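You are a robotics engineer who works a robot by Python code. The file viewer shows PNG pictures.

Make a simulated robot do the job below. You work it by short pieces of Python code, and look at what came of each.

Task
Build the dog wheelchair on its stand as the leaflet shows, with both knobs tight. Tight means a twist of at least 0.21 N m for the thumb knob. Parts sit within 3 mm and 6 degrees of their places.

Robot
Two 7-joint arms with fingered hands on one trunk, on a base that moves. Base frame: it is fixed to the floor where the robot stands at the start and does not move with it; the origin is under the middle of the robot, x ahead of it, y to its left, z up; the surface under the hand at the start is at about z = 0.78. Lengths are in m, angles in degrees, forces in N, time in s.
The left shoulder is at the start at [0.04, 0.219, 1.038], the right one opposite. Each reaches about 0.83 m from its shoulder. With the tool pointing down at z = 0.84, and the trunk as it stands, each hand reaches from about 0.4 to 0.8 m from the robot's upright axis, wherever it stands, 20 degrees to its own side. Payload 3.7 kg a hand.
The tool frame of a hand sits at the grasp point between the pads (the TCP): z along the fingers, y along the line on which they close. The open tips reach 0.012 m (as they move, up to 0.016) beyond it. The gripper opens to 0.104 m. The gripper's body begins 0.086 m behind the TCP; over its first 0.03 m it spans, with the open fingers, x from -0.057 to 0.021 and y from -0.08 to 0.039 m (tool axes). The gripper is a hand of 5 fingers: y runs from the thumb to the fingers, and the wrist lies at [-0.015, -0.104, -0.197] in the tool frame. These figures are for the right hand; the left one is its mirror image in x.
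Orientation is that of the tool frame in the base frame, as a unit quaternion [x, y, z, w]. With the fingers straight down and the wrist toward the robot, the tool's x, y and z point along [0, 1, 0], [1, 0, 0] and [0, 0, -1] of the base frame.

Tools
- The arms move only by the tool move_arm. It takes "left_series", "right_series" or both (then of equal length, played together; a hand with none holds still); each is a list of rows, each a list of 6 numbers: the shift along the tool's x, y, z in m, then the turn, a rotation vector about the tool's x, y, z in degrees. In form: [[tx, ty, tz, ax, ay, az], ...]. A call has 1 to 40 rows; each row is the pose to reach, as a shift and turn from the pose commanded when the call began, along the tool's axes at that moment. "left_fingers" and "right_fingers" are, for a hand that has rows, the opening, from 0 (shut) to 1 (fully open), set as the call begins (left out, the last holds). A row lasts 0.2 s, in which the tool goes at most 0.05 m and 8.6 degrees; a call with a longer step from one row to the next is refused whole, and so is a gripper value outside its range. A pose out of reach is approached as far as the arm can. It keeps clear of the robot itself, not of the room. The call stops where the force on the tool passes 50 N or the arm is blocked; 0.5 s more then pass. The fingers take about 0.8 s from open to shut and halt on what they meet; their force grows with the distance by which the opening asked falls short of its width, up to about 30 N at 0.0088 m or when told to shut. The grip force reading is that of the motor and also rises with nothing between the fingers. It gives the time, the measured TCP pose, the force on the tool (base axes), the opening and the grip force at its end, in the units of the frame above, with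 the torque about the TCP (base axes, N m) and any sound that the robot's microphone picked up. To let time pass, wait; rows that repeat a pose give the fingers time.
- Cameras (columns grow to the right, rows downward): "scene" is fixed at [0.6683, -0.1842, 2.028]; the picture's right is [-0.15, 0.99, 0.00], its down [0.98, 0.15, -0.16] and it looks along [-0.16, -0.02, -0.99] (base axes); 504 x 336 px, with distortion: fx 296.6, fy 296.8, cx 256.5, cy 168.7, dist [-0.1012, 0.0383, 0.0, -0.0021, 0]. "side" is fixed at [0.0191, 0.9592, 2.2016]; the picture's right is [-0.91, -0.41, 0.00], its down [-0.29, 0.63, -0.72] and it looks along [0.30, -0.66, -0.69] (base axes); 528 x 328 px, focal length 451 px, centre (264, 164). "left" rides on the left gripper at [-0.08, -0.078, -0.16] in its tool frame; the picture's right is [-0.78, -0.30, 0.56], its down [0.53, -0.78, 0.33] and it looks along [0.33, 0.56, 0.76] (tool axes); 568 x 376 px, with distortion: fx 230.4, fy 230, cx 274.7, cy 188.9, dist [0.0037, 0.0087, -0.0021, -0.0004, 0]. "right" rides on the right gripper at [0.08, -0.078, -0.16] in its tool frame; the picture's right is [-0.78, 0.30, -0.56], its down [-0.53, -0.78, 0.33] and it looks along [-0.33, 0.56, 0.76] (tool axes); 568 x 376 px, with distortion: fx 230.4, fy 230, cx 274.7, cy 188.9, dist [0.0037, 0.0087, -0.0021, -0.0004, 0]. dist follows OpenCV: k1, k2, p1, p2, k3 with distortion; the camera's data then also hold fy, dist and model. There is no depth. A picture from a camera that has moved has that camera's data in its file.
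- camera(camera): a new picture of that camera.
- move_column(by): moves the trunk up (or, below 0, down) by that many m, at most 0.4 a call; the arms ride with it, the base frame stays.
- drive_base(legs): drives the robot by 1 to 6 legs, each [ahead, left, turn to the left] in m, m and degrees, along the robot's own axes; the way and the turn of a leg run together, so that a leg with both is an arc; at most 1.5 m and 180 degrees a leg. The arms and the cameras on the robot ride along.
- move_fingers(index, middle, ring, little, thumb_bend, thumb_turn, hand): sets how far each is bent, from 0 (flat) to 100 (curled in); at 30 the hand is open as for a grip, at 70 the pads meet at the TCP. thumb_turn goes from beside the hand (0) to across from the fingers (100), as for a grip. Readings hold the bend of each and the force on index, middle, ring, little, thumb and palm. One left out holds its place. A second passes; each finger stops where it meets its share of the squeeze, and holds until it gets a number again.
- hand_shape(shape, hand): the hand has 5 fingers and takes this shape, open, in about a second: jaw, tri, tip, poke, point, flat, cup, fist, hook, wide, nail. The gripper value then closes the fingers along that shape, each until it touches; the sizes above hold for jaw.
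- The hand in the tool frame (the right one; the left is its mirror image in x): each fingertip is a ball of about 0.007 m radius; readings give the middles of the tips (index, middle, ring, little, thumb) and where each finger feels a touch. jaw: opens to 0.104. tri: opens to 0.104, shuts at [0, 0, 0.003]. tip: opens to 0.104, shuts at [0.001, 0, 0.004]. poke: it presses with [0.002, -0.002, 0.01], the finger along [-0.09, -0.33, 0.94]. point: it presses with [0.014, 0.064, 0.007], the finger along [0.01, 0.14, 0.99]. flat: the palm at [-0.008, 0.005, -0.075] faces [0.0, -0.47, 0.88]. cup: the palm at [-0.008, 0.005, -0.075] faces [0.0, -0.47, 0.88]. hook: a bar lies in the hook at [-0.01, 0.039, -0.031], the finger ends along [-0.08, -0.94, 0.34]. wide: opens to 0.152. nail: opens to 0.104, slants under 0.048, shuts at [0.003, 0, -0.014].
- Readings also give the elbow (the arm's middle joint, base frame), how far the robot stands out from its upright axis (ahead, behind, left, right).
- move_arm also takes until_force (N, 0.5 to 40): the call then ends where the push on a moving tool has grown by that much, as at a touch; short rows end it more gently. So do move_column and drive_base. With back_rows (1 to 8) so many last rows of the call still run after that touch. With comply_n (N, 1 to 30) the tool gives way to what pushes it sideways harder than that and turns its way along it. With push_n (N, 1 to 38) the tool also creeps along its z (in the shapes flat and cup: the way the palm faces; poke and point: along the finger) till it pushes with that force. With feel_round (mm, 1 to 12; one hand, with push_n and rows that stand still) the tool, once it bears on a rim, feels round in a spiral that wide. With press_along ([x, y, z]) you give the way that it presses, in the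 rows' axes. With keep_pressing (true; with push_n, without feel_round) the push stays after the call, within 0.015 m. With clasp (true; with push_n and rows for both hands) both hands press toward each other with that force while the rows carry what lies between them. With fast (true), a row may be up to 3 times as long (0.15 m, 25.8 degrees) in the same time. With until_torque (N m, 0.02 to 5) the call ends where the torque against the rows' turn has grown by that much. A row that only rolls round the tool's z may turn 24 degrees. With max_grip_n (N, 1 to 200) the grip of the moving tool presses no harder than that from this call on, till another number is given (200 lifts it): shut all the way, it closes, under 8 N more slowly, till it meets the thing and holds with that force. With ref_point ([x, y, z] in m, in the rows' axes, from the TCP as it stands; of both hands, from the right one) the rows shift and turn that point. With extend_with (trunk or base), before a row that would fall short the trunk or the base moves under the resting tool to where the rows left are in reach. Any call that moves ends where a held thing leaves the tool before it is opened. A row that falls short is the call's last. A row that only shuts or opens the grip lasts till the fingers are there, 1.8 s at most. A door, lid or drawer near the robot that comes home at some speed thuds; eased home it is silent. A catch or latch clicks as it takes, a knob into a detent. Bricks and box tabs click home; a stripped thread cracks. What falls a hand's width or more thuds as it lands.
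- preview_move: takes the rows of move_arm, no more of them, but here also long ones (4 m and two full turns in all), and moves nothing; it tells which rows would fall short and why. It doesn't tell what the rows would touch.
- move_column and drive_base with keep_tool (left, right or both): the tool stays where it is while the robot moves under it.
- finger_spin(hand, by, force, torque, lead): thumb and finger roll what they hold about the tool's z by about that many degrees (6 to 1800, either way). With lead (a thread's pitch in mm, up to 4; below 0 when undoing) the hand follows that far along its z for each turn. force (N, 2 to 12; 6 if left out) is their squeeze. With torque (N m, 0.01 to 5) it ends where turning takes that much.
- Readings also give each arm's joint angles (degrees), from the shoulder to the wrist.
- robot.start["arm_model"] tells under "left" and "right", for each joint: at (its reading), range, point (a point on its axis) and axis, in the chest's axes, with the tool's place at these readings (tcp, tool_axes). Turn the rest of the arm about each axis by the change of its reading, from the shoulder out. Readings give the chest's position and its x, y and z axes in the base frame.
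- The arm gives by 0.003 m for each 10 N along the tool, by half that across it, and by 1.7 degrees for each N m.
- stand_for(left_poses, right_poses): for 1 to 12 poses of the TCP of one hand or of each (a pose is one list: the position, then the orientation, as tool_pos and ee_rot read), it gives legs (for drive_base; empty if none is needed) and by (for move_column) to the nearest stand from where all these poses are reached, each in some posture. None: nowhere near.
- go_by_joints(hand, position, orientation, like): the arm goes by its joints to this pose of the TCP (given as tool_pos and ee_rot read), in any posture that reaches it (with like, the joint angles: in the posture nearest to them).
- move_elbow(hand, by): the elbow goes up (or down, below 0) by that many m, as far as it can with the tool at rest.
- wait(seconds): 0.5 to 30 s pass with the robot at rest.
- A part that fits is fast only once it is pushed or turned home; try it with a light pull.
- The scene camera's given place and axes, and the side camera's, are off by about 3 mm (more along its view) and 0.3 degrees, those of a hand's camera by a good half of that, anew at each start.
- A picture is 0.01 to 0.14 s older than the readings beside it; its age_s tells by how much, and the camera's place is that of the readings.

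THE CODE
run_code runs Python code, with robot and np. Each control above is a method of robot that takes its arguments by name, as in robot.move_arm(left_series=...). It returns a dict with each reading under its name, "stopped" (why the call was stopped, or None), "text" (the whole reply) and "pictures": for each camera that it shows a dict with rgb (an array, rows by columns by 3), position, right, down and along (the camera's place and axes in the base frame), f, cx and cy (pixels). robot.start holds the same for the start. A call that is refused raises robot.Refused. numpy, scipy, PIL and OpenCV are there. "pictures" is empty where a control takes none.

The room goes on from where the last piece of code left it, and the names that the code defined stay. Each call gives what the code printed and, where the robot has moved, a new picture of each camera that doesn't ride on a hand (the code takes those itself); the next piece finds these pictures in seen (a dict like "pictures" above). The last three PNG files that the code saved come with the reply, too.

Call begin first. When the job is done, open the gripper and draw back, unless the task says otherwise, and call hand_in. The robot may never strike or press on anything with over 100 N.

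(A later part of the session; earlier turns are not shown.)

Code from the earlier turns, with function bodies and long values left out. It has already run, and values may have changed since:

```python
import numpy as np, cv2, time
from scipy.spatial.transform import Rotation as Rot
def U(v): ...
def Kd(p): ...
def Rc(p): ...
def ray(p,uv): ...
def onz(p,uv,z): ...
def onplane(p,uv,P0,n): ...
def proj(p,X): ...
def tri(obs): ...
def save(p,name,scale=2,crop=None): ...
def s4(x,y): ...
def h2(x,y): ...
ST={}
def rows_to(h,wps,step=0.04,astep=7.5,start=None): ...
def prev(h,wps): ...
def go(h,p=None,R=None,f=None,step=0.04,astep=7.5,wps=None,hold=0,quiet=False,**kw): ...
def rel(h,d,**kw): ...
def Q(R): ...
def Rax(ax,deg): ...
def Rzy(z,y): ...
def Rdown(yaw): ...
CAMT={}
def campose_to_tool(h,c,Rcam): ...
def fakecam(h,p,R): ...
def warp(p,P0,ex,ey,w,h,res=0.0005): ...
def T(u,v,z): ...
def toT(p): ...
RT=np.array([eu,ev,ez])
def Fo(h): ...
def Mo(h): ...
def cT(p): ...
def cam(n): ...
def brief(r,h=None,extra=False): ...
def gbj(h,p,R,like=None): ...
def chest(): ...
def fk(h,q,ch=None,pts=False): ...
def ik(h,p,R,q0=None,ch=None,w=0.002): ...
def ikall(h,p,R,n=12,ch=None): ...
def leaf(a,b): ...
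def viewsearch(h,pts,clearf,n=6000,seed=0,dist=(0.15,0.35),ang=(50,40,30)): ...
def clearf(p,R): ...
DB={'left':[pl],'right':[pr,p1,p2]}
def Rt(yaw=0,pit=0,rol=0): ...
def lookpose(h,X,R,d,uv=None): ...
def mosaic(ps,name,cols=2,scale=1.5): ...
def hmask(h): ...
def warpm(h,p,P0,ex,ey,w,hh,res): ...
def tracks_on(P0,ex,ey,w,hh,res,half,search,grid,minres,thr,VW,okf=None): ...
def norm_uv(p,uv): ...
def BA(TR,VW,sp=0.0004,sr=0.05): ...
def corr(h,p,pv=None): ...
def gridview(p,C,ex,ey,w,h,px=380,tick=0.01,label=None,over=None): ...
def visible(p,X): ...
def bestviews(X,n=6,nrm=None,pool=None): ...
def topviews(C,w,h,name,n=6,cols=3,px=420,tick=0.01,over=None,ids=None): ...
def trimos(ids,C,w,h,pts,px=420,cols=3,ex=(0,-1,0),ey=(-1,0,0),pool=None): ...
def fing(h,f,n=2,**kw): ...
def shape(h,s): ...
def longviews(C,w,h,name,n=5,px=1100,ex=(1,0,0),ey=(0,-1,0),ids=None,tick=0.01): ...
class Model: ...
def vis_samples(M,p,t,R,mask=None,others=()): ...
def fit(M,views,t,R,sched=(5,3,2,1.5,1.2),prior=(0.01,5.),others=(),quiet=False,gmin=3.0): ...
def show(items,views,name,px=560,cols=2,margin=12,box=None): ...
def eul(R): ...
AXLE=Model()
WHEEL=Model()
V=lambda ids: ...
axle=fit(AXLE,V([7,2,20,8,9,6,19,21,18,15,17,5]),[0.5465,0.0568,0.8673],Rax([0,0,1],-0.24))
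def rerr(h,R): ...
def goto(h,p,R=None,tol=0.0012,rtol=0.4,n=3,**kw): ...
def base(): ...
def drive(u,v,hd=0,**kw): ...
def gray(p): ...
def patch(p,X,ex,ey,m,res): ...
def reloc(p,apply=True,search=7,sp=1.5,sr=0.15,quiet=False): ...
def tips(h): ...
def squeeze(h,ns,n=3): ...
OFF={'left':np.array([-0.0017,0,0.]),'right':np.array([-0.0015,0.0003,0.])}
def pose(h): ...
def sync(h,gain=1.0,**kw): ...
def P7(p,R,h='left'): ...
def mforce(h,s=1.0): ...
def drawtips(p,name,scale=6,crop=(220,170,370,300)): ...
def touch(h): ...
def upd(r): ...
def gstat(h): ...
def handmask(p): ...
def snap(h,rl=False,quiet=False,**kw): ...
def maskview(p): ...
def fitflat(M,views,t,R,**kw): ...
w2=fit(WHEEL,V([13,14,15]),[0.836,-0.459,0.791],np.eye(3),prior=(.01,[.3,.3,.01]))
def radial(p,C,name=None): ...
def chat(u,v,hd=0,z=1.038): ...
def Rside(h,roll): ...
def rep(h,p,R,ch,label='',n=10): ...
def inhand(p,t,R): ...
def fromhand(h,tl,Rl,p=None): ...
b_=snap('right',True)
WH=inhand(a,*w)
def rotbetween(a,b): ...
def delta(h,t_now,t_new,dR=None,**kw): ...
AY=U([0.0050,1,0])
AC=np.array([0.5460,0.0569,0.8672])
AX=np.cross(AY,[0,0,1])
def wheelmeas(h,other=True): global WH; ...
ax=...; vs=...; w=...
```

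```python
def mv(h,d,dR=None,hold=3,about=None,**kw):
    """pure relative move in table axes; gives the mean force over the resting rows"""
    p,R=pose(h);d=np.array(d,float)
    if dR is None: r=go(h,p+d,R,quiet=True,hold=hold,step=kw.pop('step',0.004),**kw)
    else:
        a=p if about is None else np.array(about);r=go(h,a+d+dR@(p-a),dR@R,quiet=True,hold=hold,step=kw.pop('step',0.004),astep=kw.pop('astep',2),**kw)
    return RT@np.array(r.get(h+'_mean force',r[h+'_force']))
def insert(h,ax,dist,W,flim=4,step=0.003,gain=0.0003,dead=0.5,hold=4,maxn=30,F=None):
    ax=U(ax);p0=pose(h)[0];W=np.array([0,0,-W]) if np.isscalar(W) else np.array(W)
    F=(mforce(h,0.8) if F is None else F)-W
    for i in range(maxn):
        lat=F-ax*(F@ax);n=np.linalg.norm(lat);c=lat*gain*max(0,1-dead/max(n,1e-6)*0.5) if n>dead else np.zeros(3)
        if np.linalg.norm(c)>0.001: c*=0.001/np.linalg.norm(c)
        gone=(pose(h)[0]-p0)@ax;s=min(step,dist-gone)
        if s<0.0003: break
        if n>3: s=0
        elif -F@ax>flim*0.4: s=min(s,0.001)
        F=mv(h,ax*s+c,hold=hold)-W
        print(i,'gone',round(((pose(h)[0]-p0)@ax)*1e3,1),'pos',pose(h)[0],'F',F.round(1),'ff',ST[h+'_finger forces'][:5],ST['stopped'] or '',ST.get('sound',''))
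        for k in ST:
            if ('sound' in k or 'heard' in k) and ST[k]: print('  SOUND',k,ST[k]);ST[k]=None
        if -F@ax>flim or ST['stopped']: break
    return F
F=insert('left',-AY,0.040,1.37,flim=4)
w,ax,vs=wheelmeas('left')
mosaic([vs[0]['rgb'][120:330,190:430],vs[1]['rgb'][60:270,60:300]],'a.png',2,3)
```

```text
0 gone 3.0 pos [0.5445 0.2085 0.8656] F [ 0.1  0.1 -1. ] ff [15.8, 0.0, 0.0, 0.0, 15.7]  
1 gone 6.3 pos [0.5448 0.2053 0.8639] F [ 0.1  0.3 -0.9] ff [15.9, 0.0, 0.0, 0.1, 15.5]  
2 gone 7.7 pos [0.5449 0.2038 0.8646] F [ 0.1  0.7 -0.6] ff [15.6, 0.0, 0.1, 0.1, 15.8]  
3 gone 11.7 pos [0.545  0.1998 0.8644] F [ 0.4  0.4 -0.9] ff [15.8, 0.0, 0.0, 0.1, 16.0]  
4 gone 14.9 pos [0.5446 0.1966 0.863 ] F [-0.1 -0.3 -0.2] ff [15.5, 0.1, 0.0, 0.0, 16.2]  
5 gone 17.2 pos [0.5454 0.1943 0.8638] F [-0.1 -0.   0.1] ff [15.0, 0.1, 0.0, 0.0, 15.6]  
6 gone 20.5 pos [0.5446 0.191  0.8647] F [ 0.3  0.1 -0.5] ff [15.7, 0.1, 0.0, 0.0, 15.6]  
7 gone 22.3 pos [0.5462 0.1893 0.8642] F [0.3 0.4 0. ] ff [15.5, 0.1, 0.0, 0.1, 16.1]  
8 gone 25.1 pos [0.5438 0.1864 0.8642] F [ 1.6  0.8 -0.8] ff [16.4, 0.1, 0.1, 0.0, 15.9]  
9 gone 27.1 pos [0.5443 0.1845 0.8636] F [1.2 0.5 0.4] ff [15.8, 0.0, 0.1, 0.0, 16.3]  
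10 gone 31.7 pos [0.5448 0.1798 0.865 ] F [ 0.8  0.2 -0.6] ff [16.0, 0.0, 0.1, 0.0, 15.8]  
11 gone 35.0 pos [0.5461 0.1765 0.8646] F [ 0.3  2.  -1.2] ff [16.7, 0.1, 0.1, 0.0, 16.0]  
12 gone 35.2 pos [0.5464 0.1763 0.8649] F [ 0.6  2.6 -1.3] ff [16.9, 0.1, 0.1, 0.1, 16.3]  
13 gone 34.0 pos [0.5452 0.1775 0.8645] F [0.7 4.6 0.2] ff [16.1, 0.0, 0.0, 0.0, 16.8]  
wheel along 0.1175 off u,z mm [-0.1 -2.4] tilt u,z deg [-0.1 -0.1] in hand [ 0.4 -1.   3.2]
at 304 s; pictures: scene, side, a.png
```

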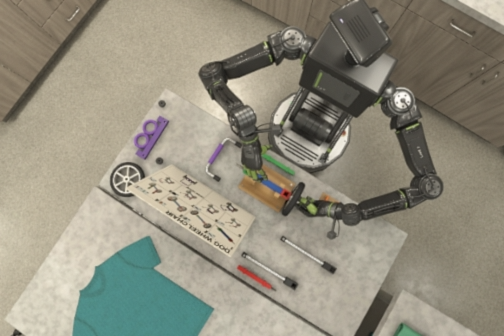

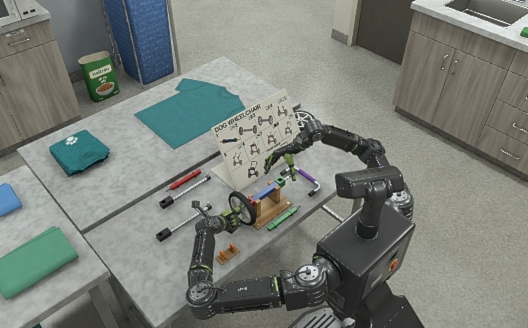

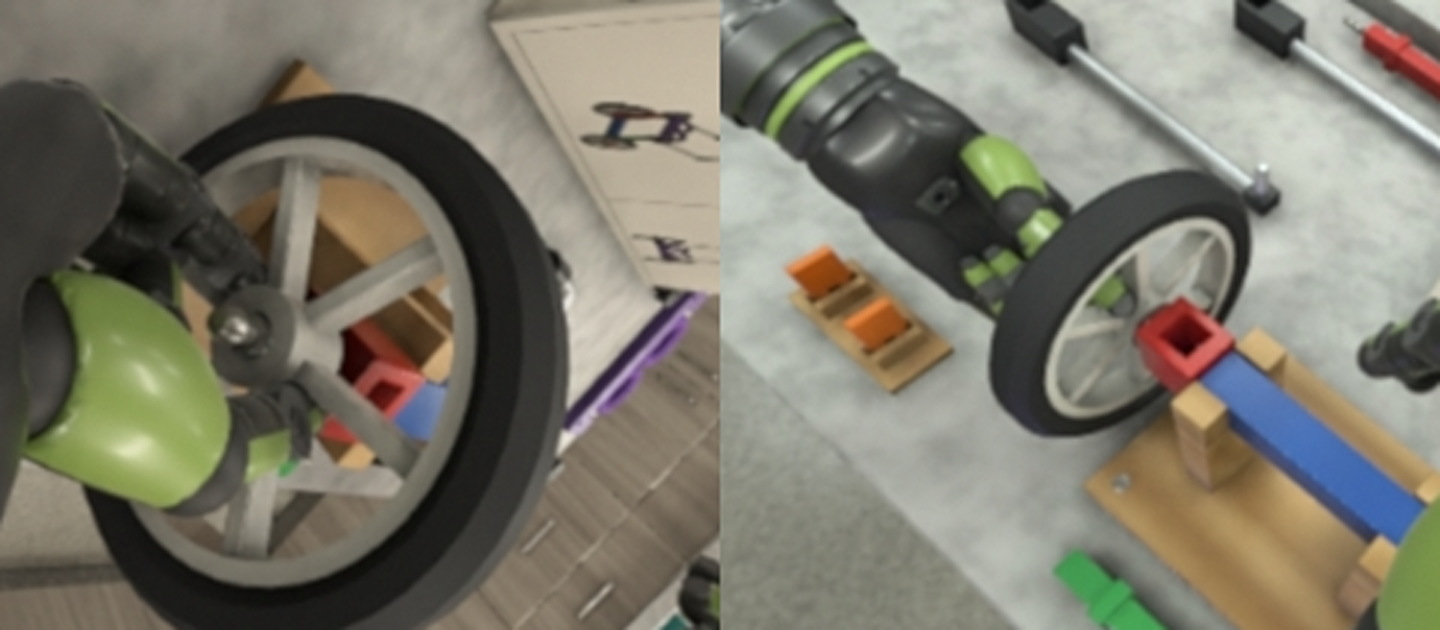

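```python
mv('left',AY*0.0008);squeeze('left',[5]);fing('left',0.36,4);gstat('left')
print(mforce('left',1.5));w,ax,vs=wheelmeas('left')
fing('left',0.5,4);gstat('left')
rel('left',AY*0.04,step=0.008,until_force=3,quiet=True);gstat('left')
a=snap('left',True);b_=snap('right',True)
wl=fit(WHEEL,[a,b_],*w,prior=(.005,[4,.01,4]));print(wl[1][:,2],wl[0]-AC)
mosaic([a['rgb'][120:330,230:470],b_['rgb'][60:270,60:300]],'a.png',2,3)
```

```text
left t 305.6 z 0.8646 gap 0.0195 ff [8.7, 0.1, 0.1, 0.0, 9.9] tips [[1, 16, 4], [9, -2, -59], [0, -20, 3]] touch [[-0.7, 12.4, 4.4], [-0.5, -15.9, 3.1]] F [-0.5  3.4 -1.1] M [ 0.01 -0.03 -0.03] 
left t 307.3 z 0.8651 gap 0.04 ff [0.0, 0.0, 0.1, 0.0, 0.1] tips [[0, 26, 4], [7, -4, -47], [-1, -27, 3]] touch None F [-0.5 -0.6 -1.1] M [ 0.01  0.05 -0.02] 
[-0.0485 -0.1177 -0.11  ]
wheel along 0.1176 off u,z mm [ 0.3 -3.5] tilt u,z deg [ 0.  -0.2] in hand [-1.2  1.3  0.9]
left t 310.2 z 0.8651 gap 0.0512 ff [0.0, 0.1, 0.0, 0.0, 0.0] tips [[1, 32, 4], [9, -4, -47], [0, -34, 3]] touch None F [ 0.2  0.4 -0.3] M [ 0.01 -0.02  0.  ] 
left t 312.3 z 0.8637 gap 0.0512 ff [0.0, 0.0, 0.0, 0.0, 0.1] tips [[1, 32, 4], [9, -4, -47], [0, -34, 3]] touch None F [0.4 0.4 0. ] M [-0.    0.01  0.  ] 
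reloc left n 38 med 0.3 dx [ 1.45  0.17 -0.35 -0.01  0.07  0.04]
reloc right n 150 med 0.1 dx [ 0.86  0.02  0.79 -0.01  0.03 -0.06]
fit n 335 med 0.23 inl 0.73 t [0.5468 0.1744 0.864 ] d [-0.13 -0.04  0.21  0.1   0.    0.01] sd [0.06 0.08 0.06 0.1  0.01 0.12]
[ 0.0053  1.     -0.0012] [ 0.0008  0.1175 -0.0032]
at 312 s; pictures: scene, side, a.png
```

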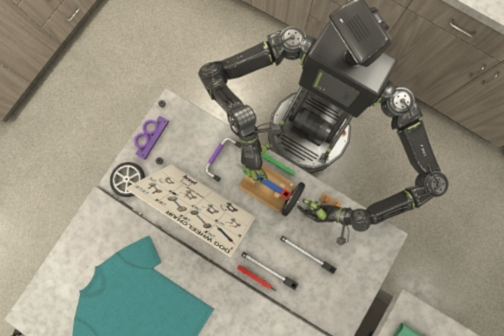

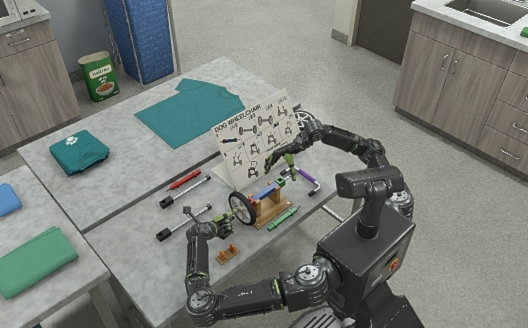

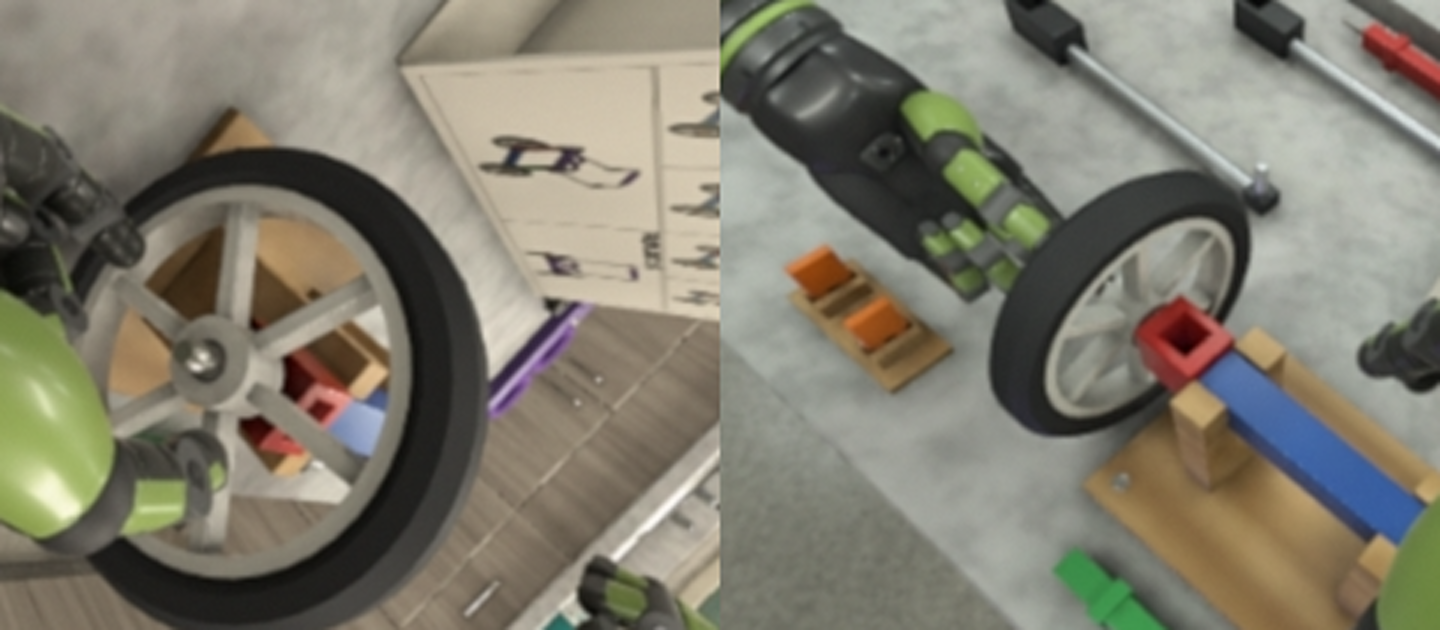

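```python
AC[2]=0.8648
def B(p,R=None):
    b=base();Z=Rax([0,0,1],b[2]);return (np.array([b[0],b[1],0])+Z@np.array(p)),(None if R is None else Z@R)
rel('left',[0,0.06,0.06],quiet=True)
go('left',*B([0.42,0.36,1.06],Rt(0,0,-10)),quiet=True)
go('right',*B([0.38,-0.40,1.08],Rt(10,0,0)),quiet=True)
shape('right','tip');fing('right',0.5,3)
drive(0.15,-0.25,25);print(pose('right')[0],pose('left')[0])
Rg=Rdown(60);g=w2[0]
prev('right',[([g[0]-0.02,g[1]-0.03,1.0],Rg),([g[0],g[1],0.90],Rg),([g[0],g[1],0.794],Rg)]);
```

```text
base [ 0.1494 -0.2473 24.7   ] None
[ 0.6683 -0.453   1.0793] [0.3822 0.2514 1.0576]
every row is in reach
right fingertips at the last pose, as now bent (base frame): [[0.62, -0.725, 0.79], [0.596, -0.755, 0.841], [0.604, -0.769, 0.849], [0.61, -0.779, 0.856], [0.567, -0.766, 0.79]]
at 326 s; pictures: scene, side
```

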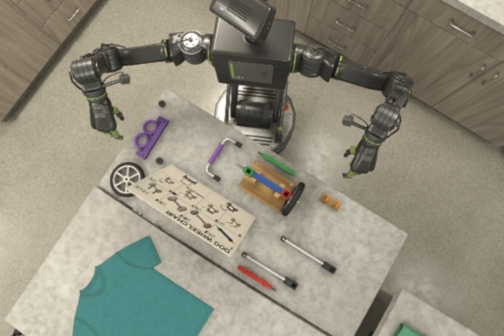

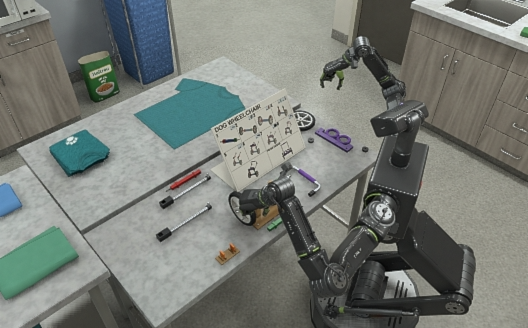

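```python
go('right',[g[0]-0.03,g[1]-0.03,1.0],Rg,quiet=True)
goto('right',[g[0],g[1],0.88],Rg)
a=snap('right',True)
ww=fit(WHEEL,[a],w2[0],np.eye(3),prior=([.01,.01,.0003],[.3,.3,.01]))
save(maskview(a),'a.png',2)
```

```text
right at [ 0.8333 -0.4605  0.8815] err mm [-1.7 -1.3  1.5] deg [ 0.3 -0.4 -0.1] F [-1.1 -0.3  0.2] gap 0.0501 stop None q [66, 65, -41, 66, 93, -81, -40]
reloc: few 5
fit n 185 med 0.14 inl 0.86 t [ 0.8324 -0.4576  0.7916] d [-2.64  1.62  0.33  0.09 -0.1   0.  ] sd [0.1  0.07 0.2  0.21 0.18 0.01]
at 331 s; pictures: scene, side, a.png
```

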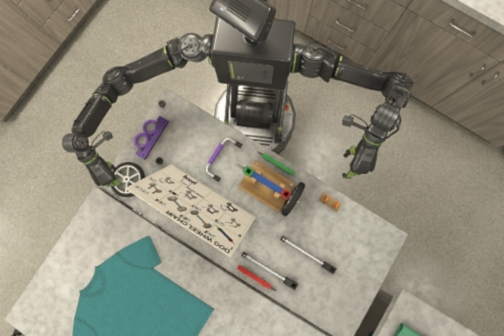

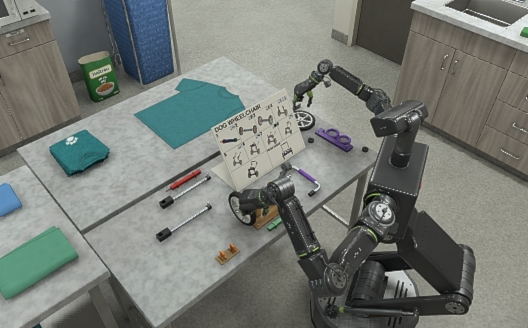

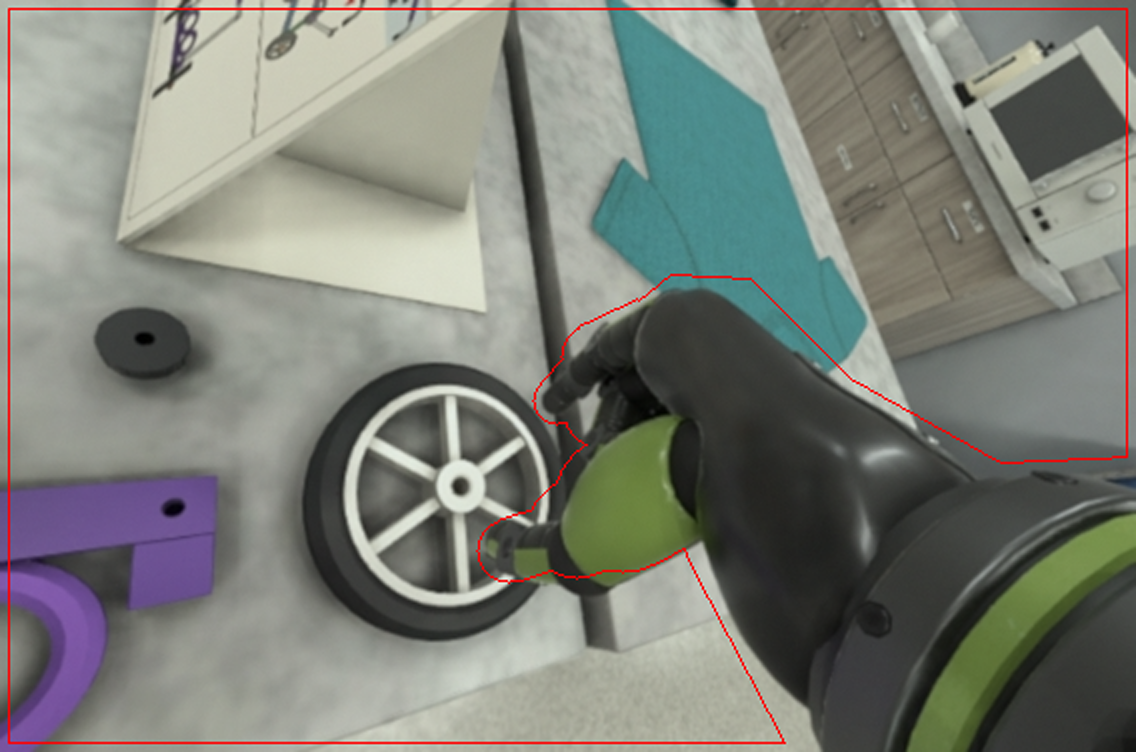

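```python
g=ww[0]
goto('right',[g[0],g[1],0.825],Rg)
goto('right',[g[0],g[1],0.7945],Rg,step=0.006,until_force=3);gstat('right')
fing('right',0.36,3);gstat('right');squeeze('right',[4],6);squeeze('right',[9,14])
a=snap('right');w=fit(WHEEL,[a],g,np.eye(3),prior=(.005,[3,3,.01]));WH=inhand(a,*w);print(WH[0]*1e3,WH[1][:,2])
rel('right',[-0.003,0,0.02],step=0.005,hold=2,quiet=True);gstat('right')
print(mforce('right',1.5));gstat('right')
a=snap('right');w=fit(WHEEL,[a],*fromhand('right',*WH),prior=(.005,[3,3,.01]));WH=inhand(a,*w);print(WH[0]*1e3,WH[1][:,2])
show([(WHEEL,*w)],[a],'a.png',px=600)
```

```text
right at [ 0.8326 -0.4571  0.8243] err mm [ 0.3  0.5 -0.7] deg [0.  0.2 0. ] F [ 0.9 -0.1  0. ] gap 0.0501 stop None q [58, 65, -40, 67, 94, -74, -42]
right at [ 0.8334 -0.4573  0.7946] err mm [1.  0.3 0.1] deg [ 0.1  0.1 -0. ] F [ 0.4 -0.4  0.3] gap 0.0525 stop None q [54, 64, -40, 66, 94, -71, -44]
right t 336.1 z 0.7946 gap 0.0525 ff [0.1, 0.0, 0.0, 0.0, 0.0] tips [[0, 33, 4], [-9, -4, -47], [0, -34, 3]] touch None F [ 0.4 -0.4  0.3] M [-0.02 -0.01 -0.01] 
right t 337.5 z 0.7949 gap 0.0356 ff [0.0, 0.0, 0.0, 0.1, 0.1] tips [[0, 26, 5], [-9, -4, -47], [0, -27, 3]] touch None F [-0.  -0.2  0.6] M [-0.01 -0.    0.01] 
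right t 339.1 z 0.7944 gap 0.0221 ff [3.8, 0.0, 0.0, 0.0, 3.4] tips [[0, 17, 4], [-8, -3, -53], [0, -22, 3]] touch [[1.0, 13.3, 3.7], [-0.2, -18.1, 2.4]] F [0.9 0.4 0.8] M [-0.03 -0.03  0.  ] 
right t 339.8 z 0.7944 gap 0.0212 ff [5.0, 0.1, 0.1, 0.0, 4.7] tips [[0, 16, 4], [-8, -3, -55], [0, -22, 3]] touch [[0.6, 11.7, 3.4], [-0.7, -18.1, 3.0]] F [ 0.7  0.2 -0.3] M [ 0.04 -0.03  0.04] 
right t 340.5 z 0.7944 gap 0.0207 ff [6.4, 0.1, 0.1, 0.0, 6.0] tips [[0, 16, 4], [-8, -3, -58], [0, -22, 3]] touch [[0.2, 11.9, 3.8], [0.0, -18.4, 3.7]] F [-0.5 -0.  -0.8] M [-0.01 -0.02  0.01] 
fit n 131 med 0.22 inl 0.7 t [ 0.8321 -0.4587  0.7914] d [-0.23 -1.14 -0.19  0.09 -0.03 -0.  ] sd [0.15 0.06 0.17 0.2  0.32 0.01]
[ 0.6462 -1.6447  3.0031] [ 0.0023 -0.0006 -1.    ]
right t 342.3 z 0.8144 gap 0.0186 ff [13.5, 0.1, 0.1, 0.0, 12.9] tips [[0, 16, 4], [-8, -3, -60], [0, -20, 3]] touch [[0.0, 12.1, 4.9], [-0.1, -15.9, 2.5]] F [-0.5  0.5 -1.3] M [ 0.04  0.01 -0.01] 
[ 0.0169 -0.0146 -1.29  ]
right t 343.8 z 0.8143 gap 0.0186 ff [13.5, 0.1, 0.1, 0.0, 13.0] tips [[0, 16, 4], [-8, -3, -60], [0, -20, 3]] touch [[-0.2, 12.1, 3.8], [0.0, -17.2, 2.9]] F [ 0.5 -0.4 -0.5] M [-0.01 -0.01  0.06] 
fit n 130 med 0.22 inl 0.63 t [ 0.8282 -0.4593  0.8112] d [-0.03  0.25 -0.1  -0.38  0.06 -0.  ] sd [0.15 0.06 0.17 0.2  0.32 0.01]
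[ 0.7946 -1.4411  3.1007] [ 0.0047  0.0057 -1.    ]
at 344 s; pictures: scene, side, a.png
```

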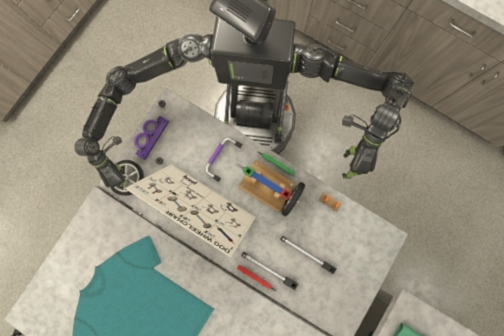

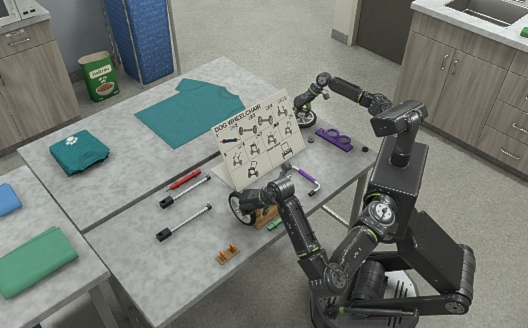

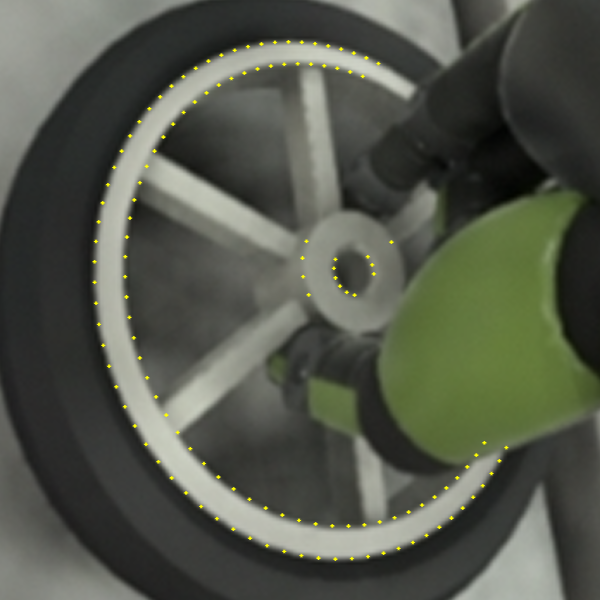

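```python
go('right',wps=[([0.81,-0.47,0.88],None),([0.66,-0.49,0.97],Rdown(45))],step=0.02,astep=4,quiet=True);gstat('right')
drive(0.03,0.03,0);gstat('right');print(pose('left')[0],pose('right')[0])
Rw=Rax([0,0,1],-0.29)@Rside('right',70)
wps=[([0.546,-0.22,0.98],None),([0.546,-0.20,0.95],Rw),([0.546,-0.135,0.875],Rw)]
r=prev('right',wps)
if 'every row' in r['text']:
    go('right',wps=wps[:2],step=0.025,astep=5,quiet=True);gstat('right');print(ST['right_joint angles'],RT@ST['right_elbow'])
    goto('right',*wps[2],step=0.02);gstat('right')
    goto('left',[0.49,0.09,1.0],Rt(-20,-5,-25))
    a=sync('right');b_=sync('left')
    w,ax,vs=wheelmeas('right')
    show([(WHEEL,*w),(AXLE,*axle)],vs,'a.png',px=700)
    mosaic([a,b_],'b.png',2,1.2)
```

```text
right t 346.9 z 0.9675 gap 0.0186 ff [14.7, 0.0, 0.1, 0.0, 15.2] tips [[0, 16, 4], [-8, -3, -60], [0, -20, 3]] touch [[0.7, 12.3, 4.3], [1.4, -15.1, 3.3]] F [ 0.5 -0.6 -1.1] M [-0.06 -0.04 -0.01] 
base [0.0286 0.0382 0.1   ] None
right t 350.3 z 0.9687 gap 0.0184 ff [14.0, 0.0, 0.0, 0.0, 14.5] tips [[0, 16, 4], [-8, -3, -60], [0, -20, 3]] touch [[0.2, 12.2, 4.1], [-0.4, -14.6, 2.2]] F [ 0.2 -0.4 -1.4] M [ 0.01  0.03 -0.02] 
[0.444  0.3938 1.0578] [ 0.3926 -0.393   0.9687]
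every row is in reach
right fingertips at the last pose, as now bent (base frame): [[0.46, -0.334, 0.86], [0.423, -0.387, 0.874], [0.404, -0.386, 0.869], [0.392, -0.386, 0.867], [0.448, -0.33, 0.893]]
right t 358.4 z 0.9497 gap 0.0185 ff [15.0, 0.1, 0.0, 0.0, 15.2] tips [[0, 16, 4], [-8, -3, -60], [0, -19, 3]] touch [[0.3, 12.8, 4.3], [-0.1, -14.7, 2.7]] F [-0.1 -0.2 -1.2] M [0.01 0.   0.  ] 
[49.9, 52.7, -23.3, 84.8, 108.7, -86.8, 102.2] [ 0.2327 -0.4295  0.9173]
right at [ 0.5467 -0.135   0.8748] err mm [ 0.7  0.  -0.2] deg [ 0.3  0.3 -0.1] F [ 0.5 -0.4 -1.2] gap 0.0185 stop None q [41, 48, -27, 91, 102, -76, 103]
   * right_touch : [[0.0003, 0.0119, 0.0042], None, None, None, [0.0, -0.0143, 0.0037]]
right t 361.7 z 0.8748 gap 0.0185 ff [15.0, 0.0, 0.0, 0.0, 15.2] tips [[0, 16, 4], [-8, -3, -60], [-1, -19, 4]] touch [[0.3, 11.9, 4.2], [0.0, -14.3, 3.7]] F [ 0.5 -0.4 -1.2] M [ 0.01  0.02 -0.02] 
left at [0.4894 0.0909 1.0002] err mm [-0.6  0.9  0.2] deg [0.1 0.1 0.3] F [ 0.2  0.2 -0.6] gap 0.0512 stop None q [99, 42, -73, 105, 94, -72, 56]
   * right_touch : [[-0.0003, 0.0118, 0.004], None, None, None, [0.0005, -0.0156, 0.0027]]
reloc right n 55 med 0.1 dx [2.27 0.95 1.22 0.14 0.05 0.05]
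  tcp shift [2.  1.1 1.7] OFF [1.7 1.4 2.2]
reloc left n 184 med 0.09 dx [-0.14 -0.74 -0.75  0.07  0.02  0.05]
  tcp shift [-0.2 -0.5 -0.8] OFF [-1.2 -0.1 -1. ]
wheel along -0.1917 off u,z mm [-0.5 10.4] tilt u,z deg [-0.6  1.9] in hand [-2.2  0.7  0.5]
at 365 s; pictures: scene, side, a.png, b.png
```

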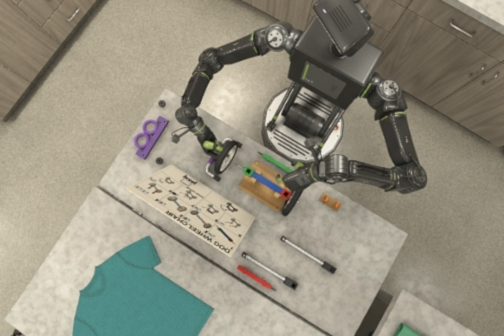

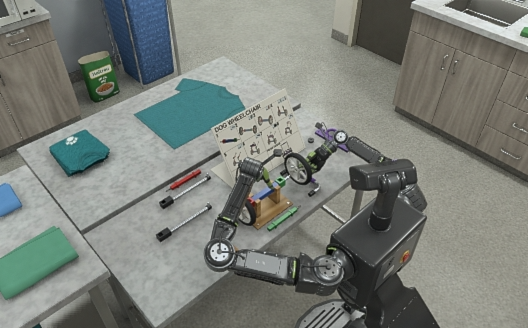

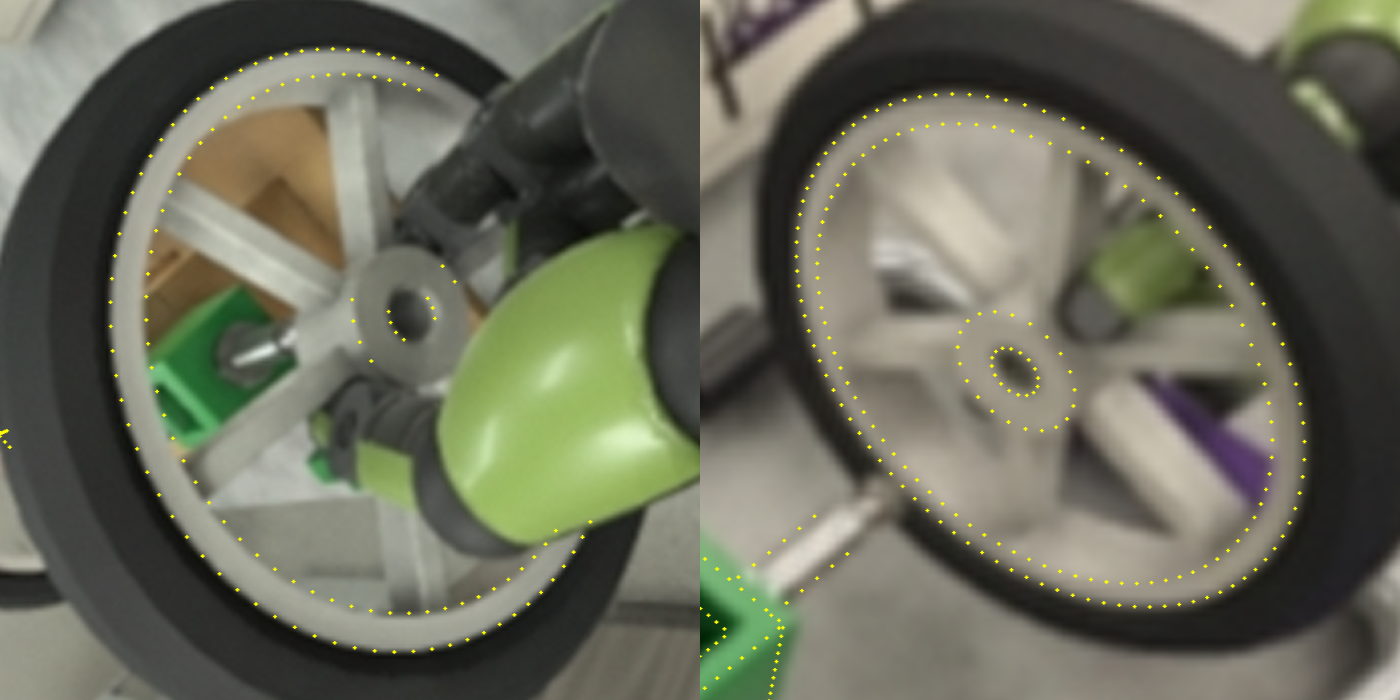

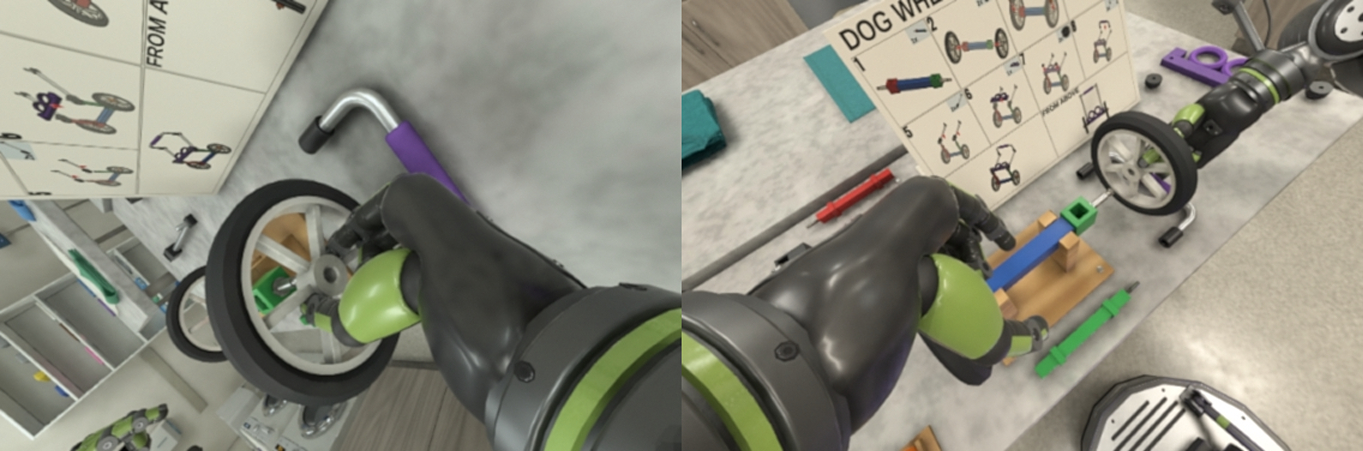

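```python
OFF['right']=np.array([-0.0003,0.0,0.0]);OFF['left']=np.array([-0.001,0,-0.0003])
reloc.__defaults__=(True,7,0.8,0.06,False)
WH=(np.array([0.0008,-0.0015,0.0031]),WH[1])
w,ax,vs=wheelmeas('right')
for i in range(3):
    delta('right',w[0],AC-AY*0.166,rotbetween(ax,AY))
    w,ax,vs=wheelmeas('right')
    if np.linalg.norm(np.cross(w[0]-AC,AY))<0.0007 and np.degrees(np.linalg.norm(np.cross(ax,AY)))<0.7: break
STUB=Model()
for sg in(1,-1): STUB.cyl([0,sg*.109,0],[0,sg*.133,0],.005);STUB.circle([0,sg*.147,0],[0,1,0],.0005)
RAX=Rax([0,0,1],-0.29)
show([(WHEEL,*w),(STUB,AC-AY*0.0025,RAX)],vs,'a.png',px=700,box=(AC-AY*0.145,0.08))
```

```text
wheel along -0.1918 off u,z mm [-0.6 10.3] tilt u,z deg [-0.5  1.9] in hand [-2.1  0.7  0.4]
wheel along -0.1642 off u,z mm [0.  0.1] tilt u,z deg [0. 0.] in hand [-3.1  0.5  1.7]
at 366 s; pictures: scene, side, a.png
```

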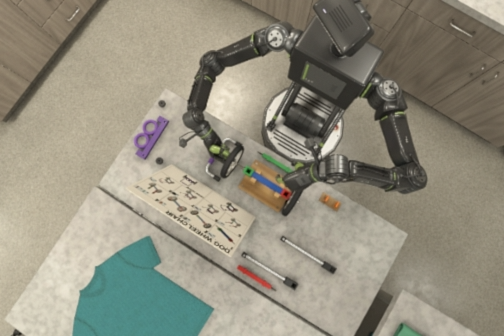

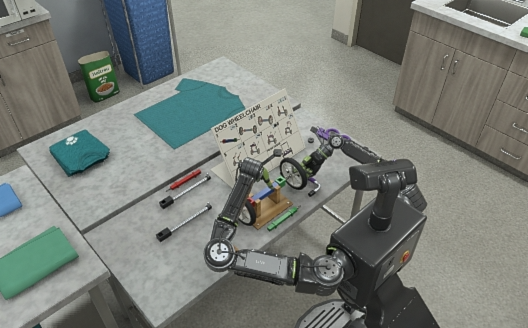

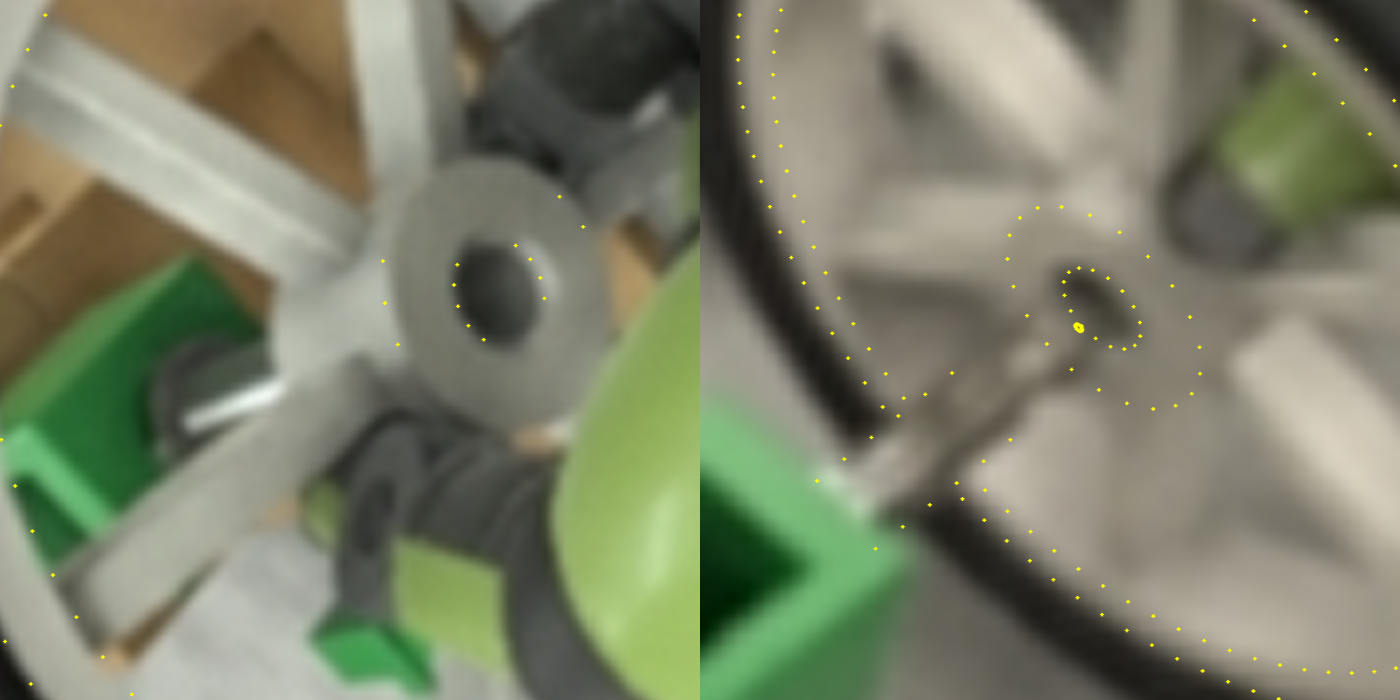

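```python
for p in vs:
    ww=fit(WHEEL,[p],*w,prior=(.005,[4,.01,4]));print(inhand(vs[0],*ww)[0]*1e3,(ww[0]-AC)*1e3,p['tool'][0]-p['tool0'][0])
for p in DB['right'][-7:]:
    ww=fit(WHEEL,[p],*fromhand('right',*WH,p=p),prior=(.005,4),quiet=True);print(np.round(inhand(p,*ww)[0]*1e3,1),np.round(p['tool'][1].T@(p['position']-p['tool'][0])*1e3,1),proj(p,ww[0]))
```

```text
fit n 128 med 0.19 inl 0.6 t [ 0.545  -0.1073  0.8648] d [-0.2   0.   -0.13 -0.25 -0.    0.03] sd [0.09 0.17 0.14 0.28 0.01 0.22]
[-3.2918  0.5566  1.686 ] [  -1.0061 -164.1717   -0.0496] [0.0008 0.0003 0.0017]
fit n 181 med 0.1 inl 0.8 t [ 0.5455 -0.1073  0.8648] d [ 0.27  0.01 -0.03  0.01  0.    0.08] sd [0.26 0.42 0.66 0.16 0.01 0.16]
[-2.8196  0.6244  1.6971] [  -0.5386 -164.1624    0.0453] [-0.0001 -0.     -0.0008]
[-4.4  0.9  1.5] [  81.2  -78.4 -160.8] [[273.9068 232.8847]]
[-1.  -0.8  2.4] [  80.5  -77.9 -159.7] [[269.3721 232.2747]]
[-0.7 -0.7  2.4] [  80.7  -78.  -159.8] [[269.5689 232.0551]]
[-2.3  0.8  0.6] [  77.6  -77.  -162. ] [[267.8144 231.4958]]
[-2.3  0.8  0.6] [  77.6  -77.  -162. ] [[267.8143 231.4949]]
[-2.3  0.8  0.6] [  77.6  -77.  -162. ] [[267.7937 231.4989]]
[-3.3  0.6  1.7] [  76.   -77.6 -161.1] [[267.7474 231.5175]]
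at 366 s; pictures: none, as the robot has not moved
```

```python
r=robot.camera(camera='right');print(r.keys())
for h in('left','right'):
    for p in DB[h][-14:]:
        if 'tool' in p:
            tp,tR=p['tool'];print(h,np.round(tR.T@(p['position']-tp)*1e3,1),np.round(np.degrees(Rot.from_matrix(tR.T@Rc(p)@CAMT[h][1].T).as_rotvec()),2),tp.round(3))
```

```text
dict_keys(['stopped', 'text', 'taken', 'pictures'])
left [ -79.3  -78.1 -160.2] [-0.12 -0.14  0.16] [ 0.554 -0.349  0.815]
left [ -77.6  -77.8 -159.8] [-0.12 -0.28  0.14] [0.548 0.246 0.876]
left [ -77.6  -77.8 -159.8] [-0.12 -0.28  0.14] [0.548 0.246 0.876]
left [ -78.6  -77.9 -159.7] [-0.22 -0.15  0.36] [0.546 0.223 0.867]
left [ -80.7  -76.  -159.8] [-0.03 -0.17  0.17] [0.545 0.223 0.865]
left [ -78.7  -78.6 -160. ] [-0.07 -0.23  0.03] [0.547 0.224 0.864]
left [ -79.3  -77.5 -159.2] [-0.11 -0.24  0.33] [0.545 0.211 0.865]
left [ -79.7  -77.7 -158.9] [-0.25 -0.08  0.12] [0.547 0.178 0.864]
left [ -80.4  -75.3 -159.8] [-0.13 -0.29  0.09] [0.545 0.175 0.865]
left [ -78.6  -76.6 -159.6] [-0.09 -0.27  0.21] [0.547 0.216 0.863]
left [ -79.1  -76.7 -161.4] [-0.07 -0.17  0.23] [0.489 0.09  0.999]
left [ -79.1  -76.7 -161.4] [-0.07 -0.17  0.23] [0.489 0.09  0.999]
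left [ -79.1  -76.7 -161.4] [-0.07 -0.17  0.23] [0.489 0.09  0.999]
left [ -79.   -76.9 -161.3] [-0.21 -0.25  0.08] [0.489 0.091 0.999]
right [  77.9  -78.8 -158.3] [-0.02 -0.05  0.15] [0.5   0.02  0.982]
right [  78.   -78.8 -158.3] [-0.02 -0.06  0.16] [0.5   0.02  0.982]
right [  78.   -78.9 -158.3] [-0.03 -0.06  0.16] [0.5   0.02  0.982]
right [  78.   -78.9 -158.3] [-0.04 -0.06  0.16] [0.5   0.02  0.982]
right [  79.   -78.2 -161.2] [-0.05  0.11  0.23] [0.499 0.021 0.979]
right [  78.5  -78.1 -158.9] [0.05 0.   0.06] [0.5   0.019 0.981]
right [  78.5  -78.  -158.8] [ 0.06 -0.01  0.06] [0.499 0.019 0.981]
right [  81.2  -78.4 -160.8] [ 0.08 -0.04  0.12] [ 0.833 -0.461  0.882]
right [  80.5  -77.9 -159.7] [ 0.18 -0.11  0.17] [ 0.834 -0.458  0.794]
right [  80.7  -78.  -159.8] [ 0.21 -0.05  0.19] [ 0.83  -0.458  0.814]
right [  77.6  -77.  -162. ] [ 0.   -0.02  0.18] [ 0.546 -0.135  0.877]
right [  77.6  -77.  -162. ] [ 0.   -0.02  0.18] [ 0.546 -0.135  0.877]
right [  77.6  -77.  -162. ] [ 0.   -0.02  0.18] [ 0.546 -0.135  0.876]
right [  76.   -77.6 -161.1] [-0.09  0.15  0.08] [ 0.548 -0.109  0.866]
at 366 s; pictures: none, as the robot has not moved
```

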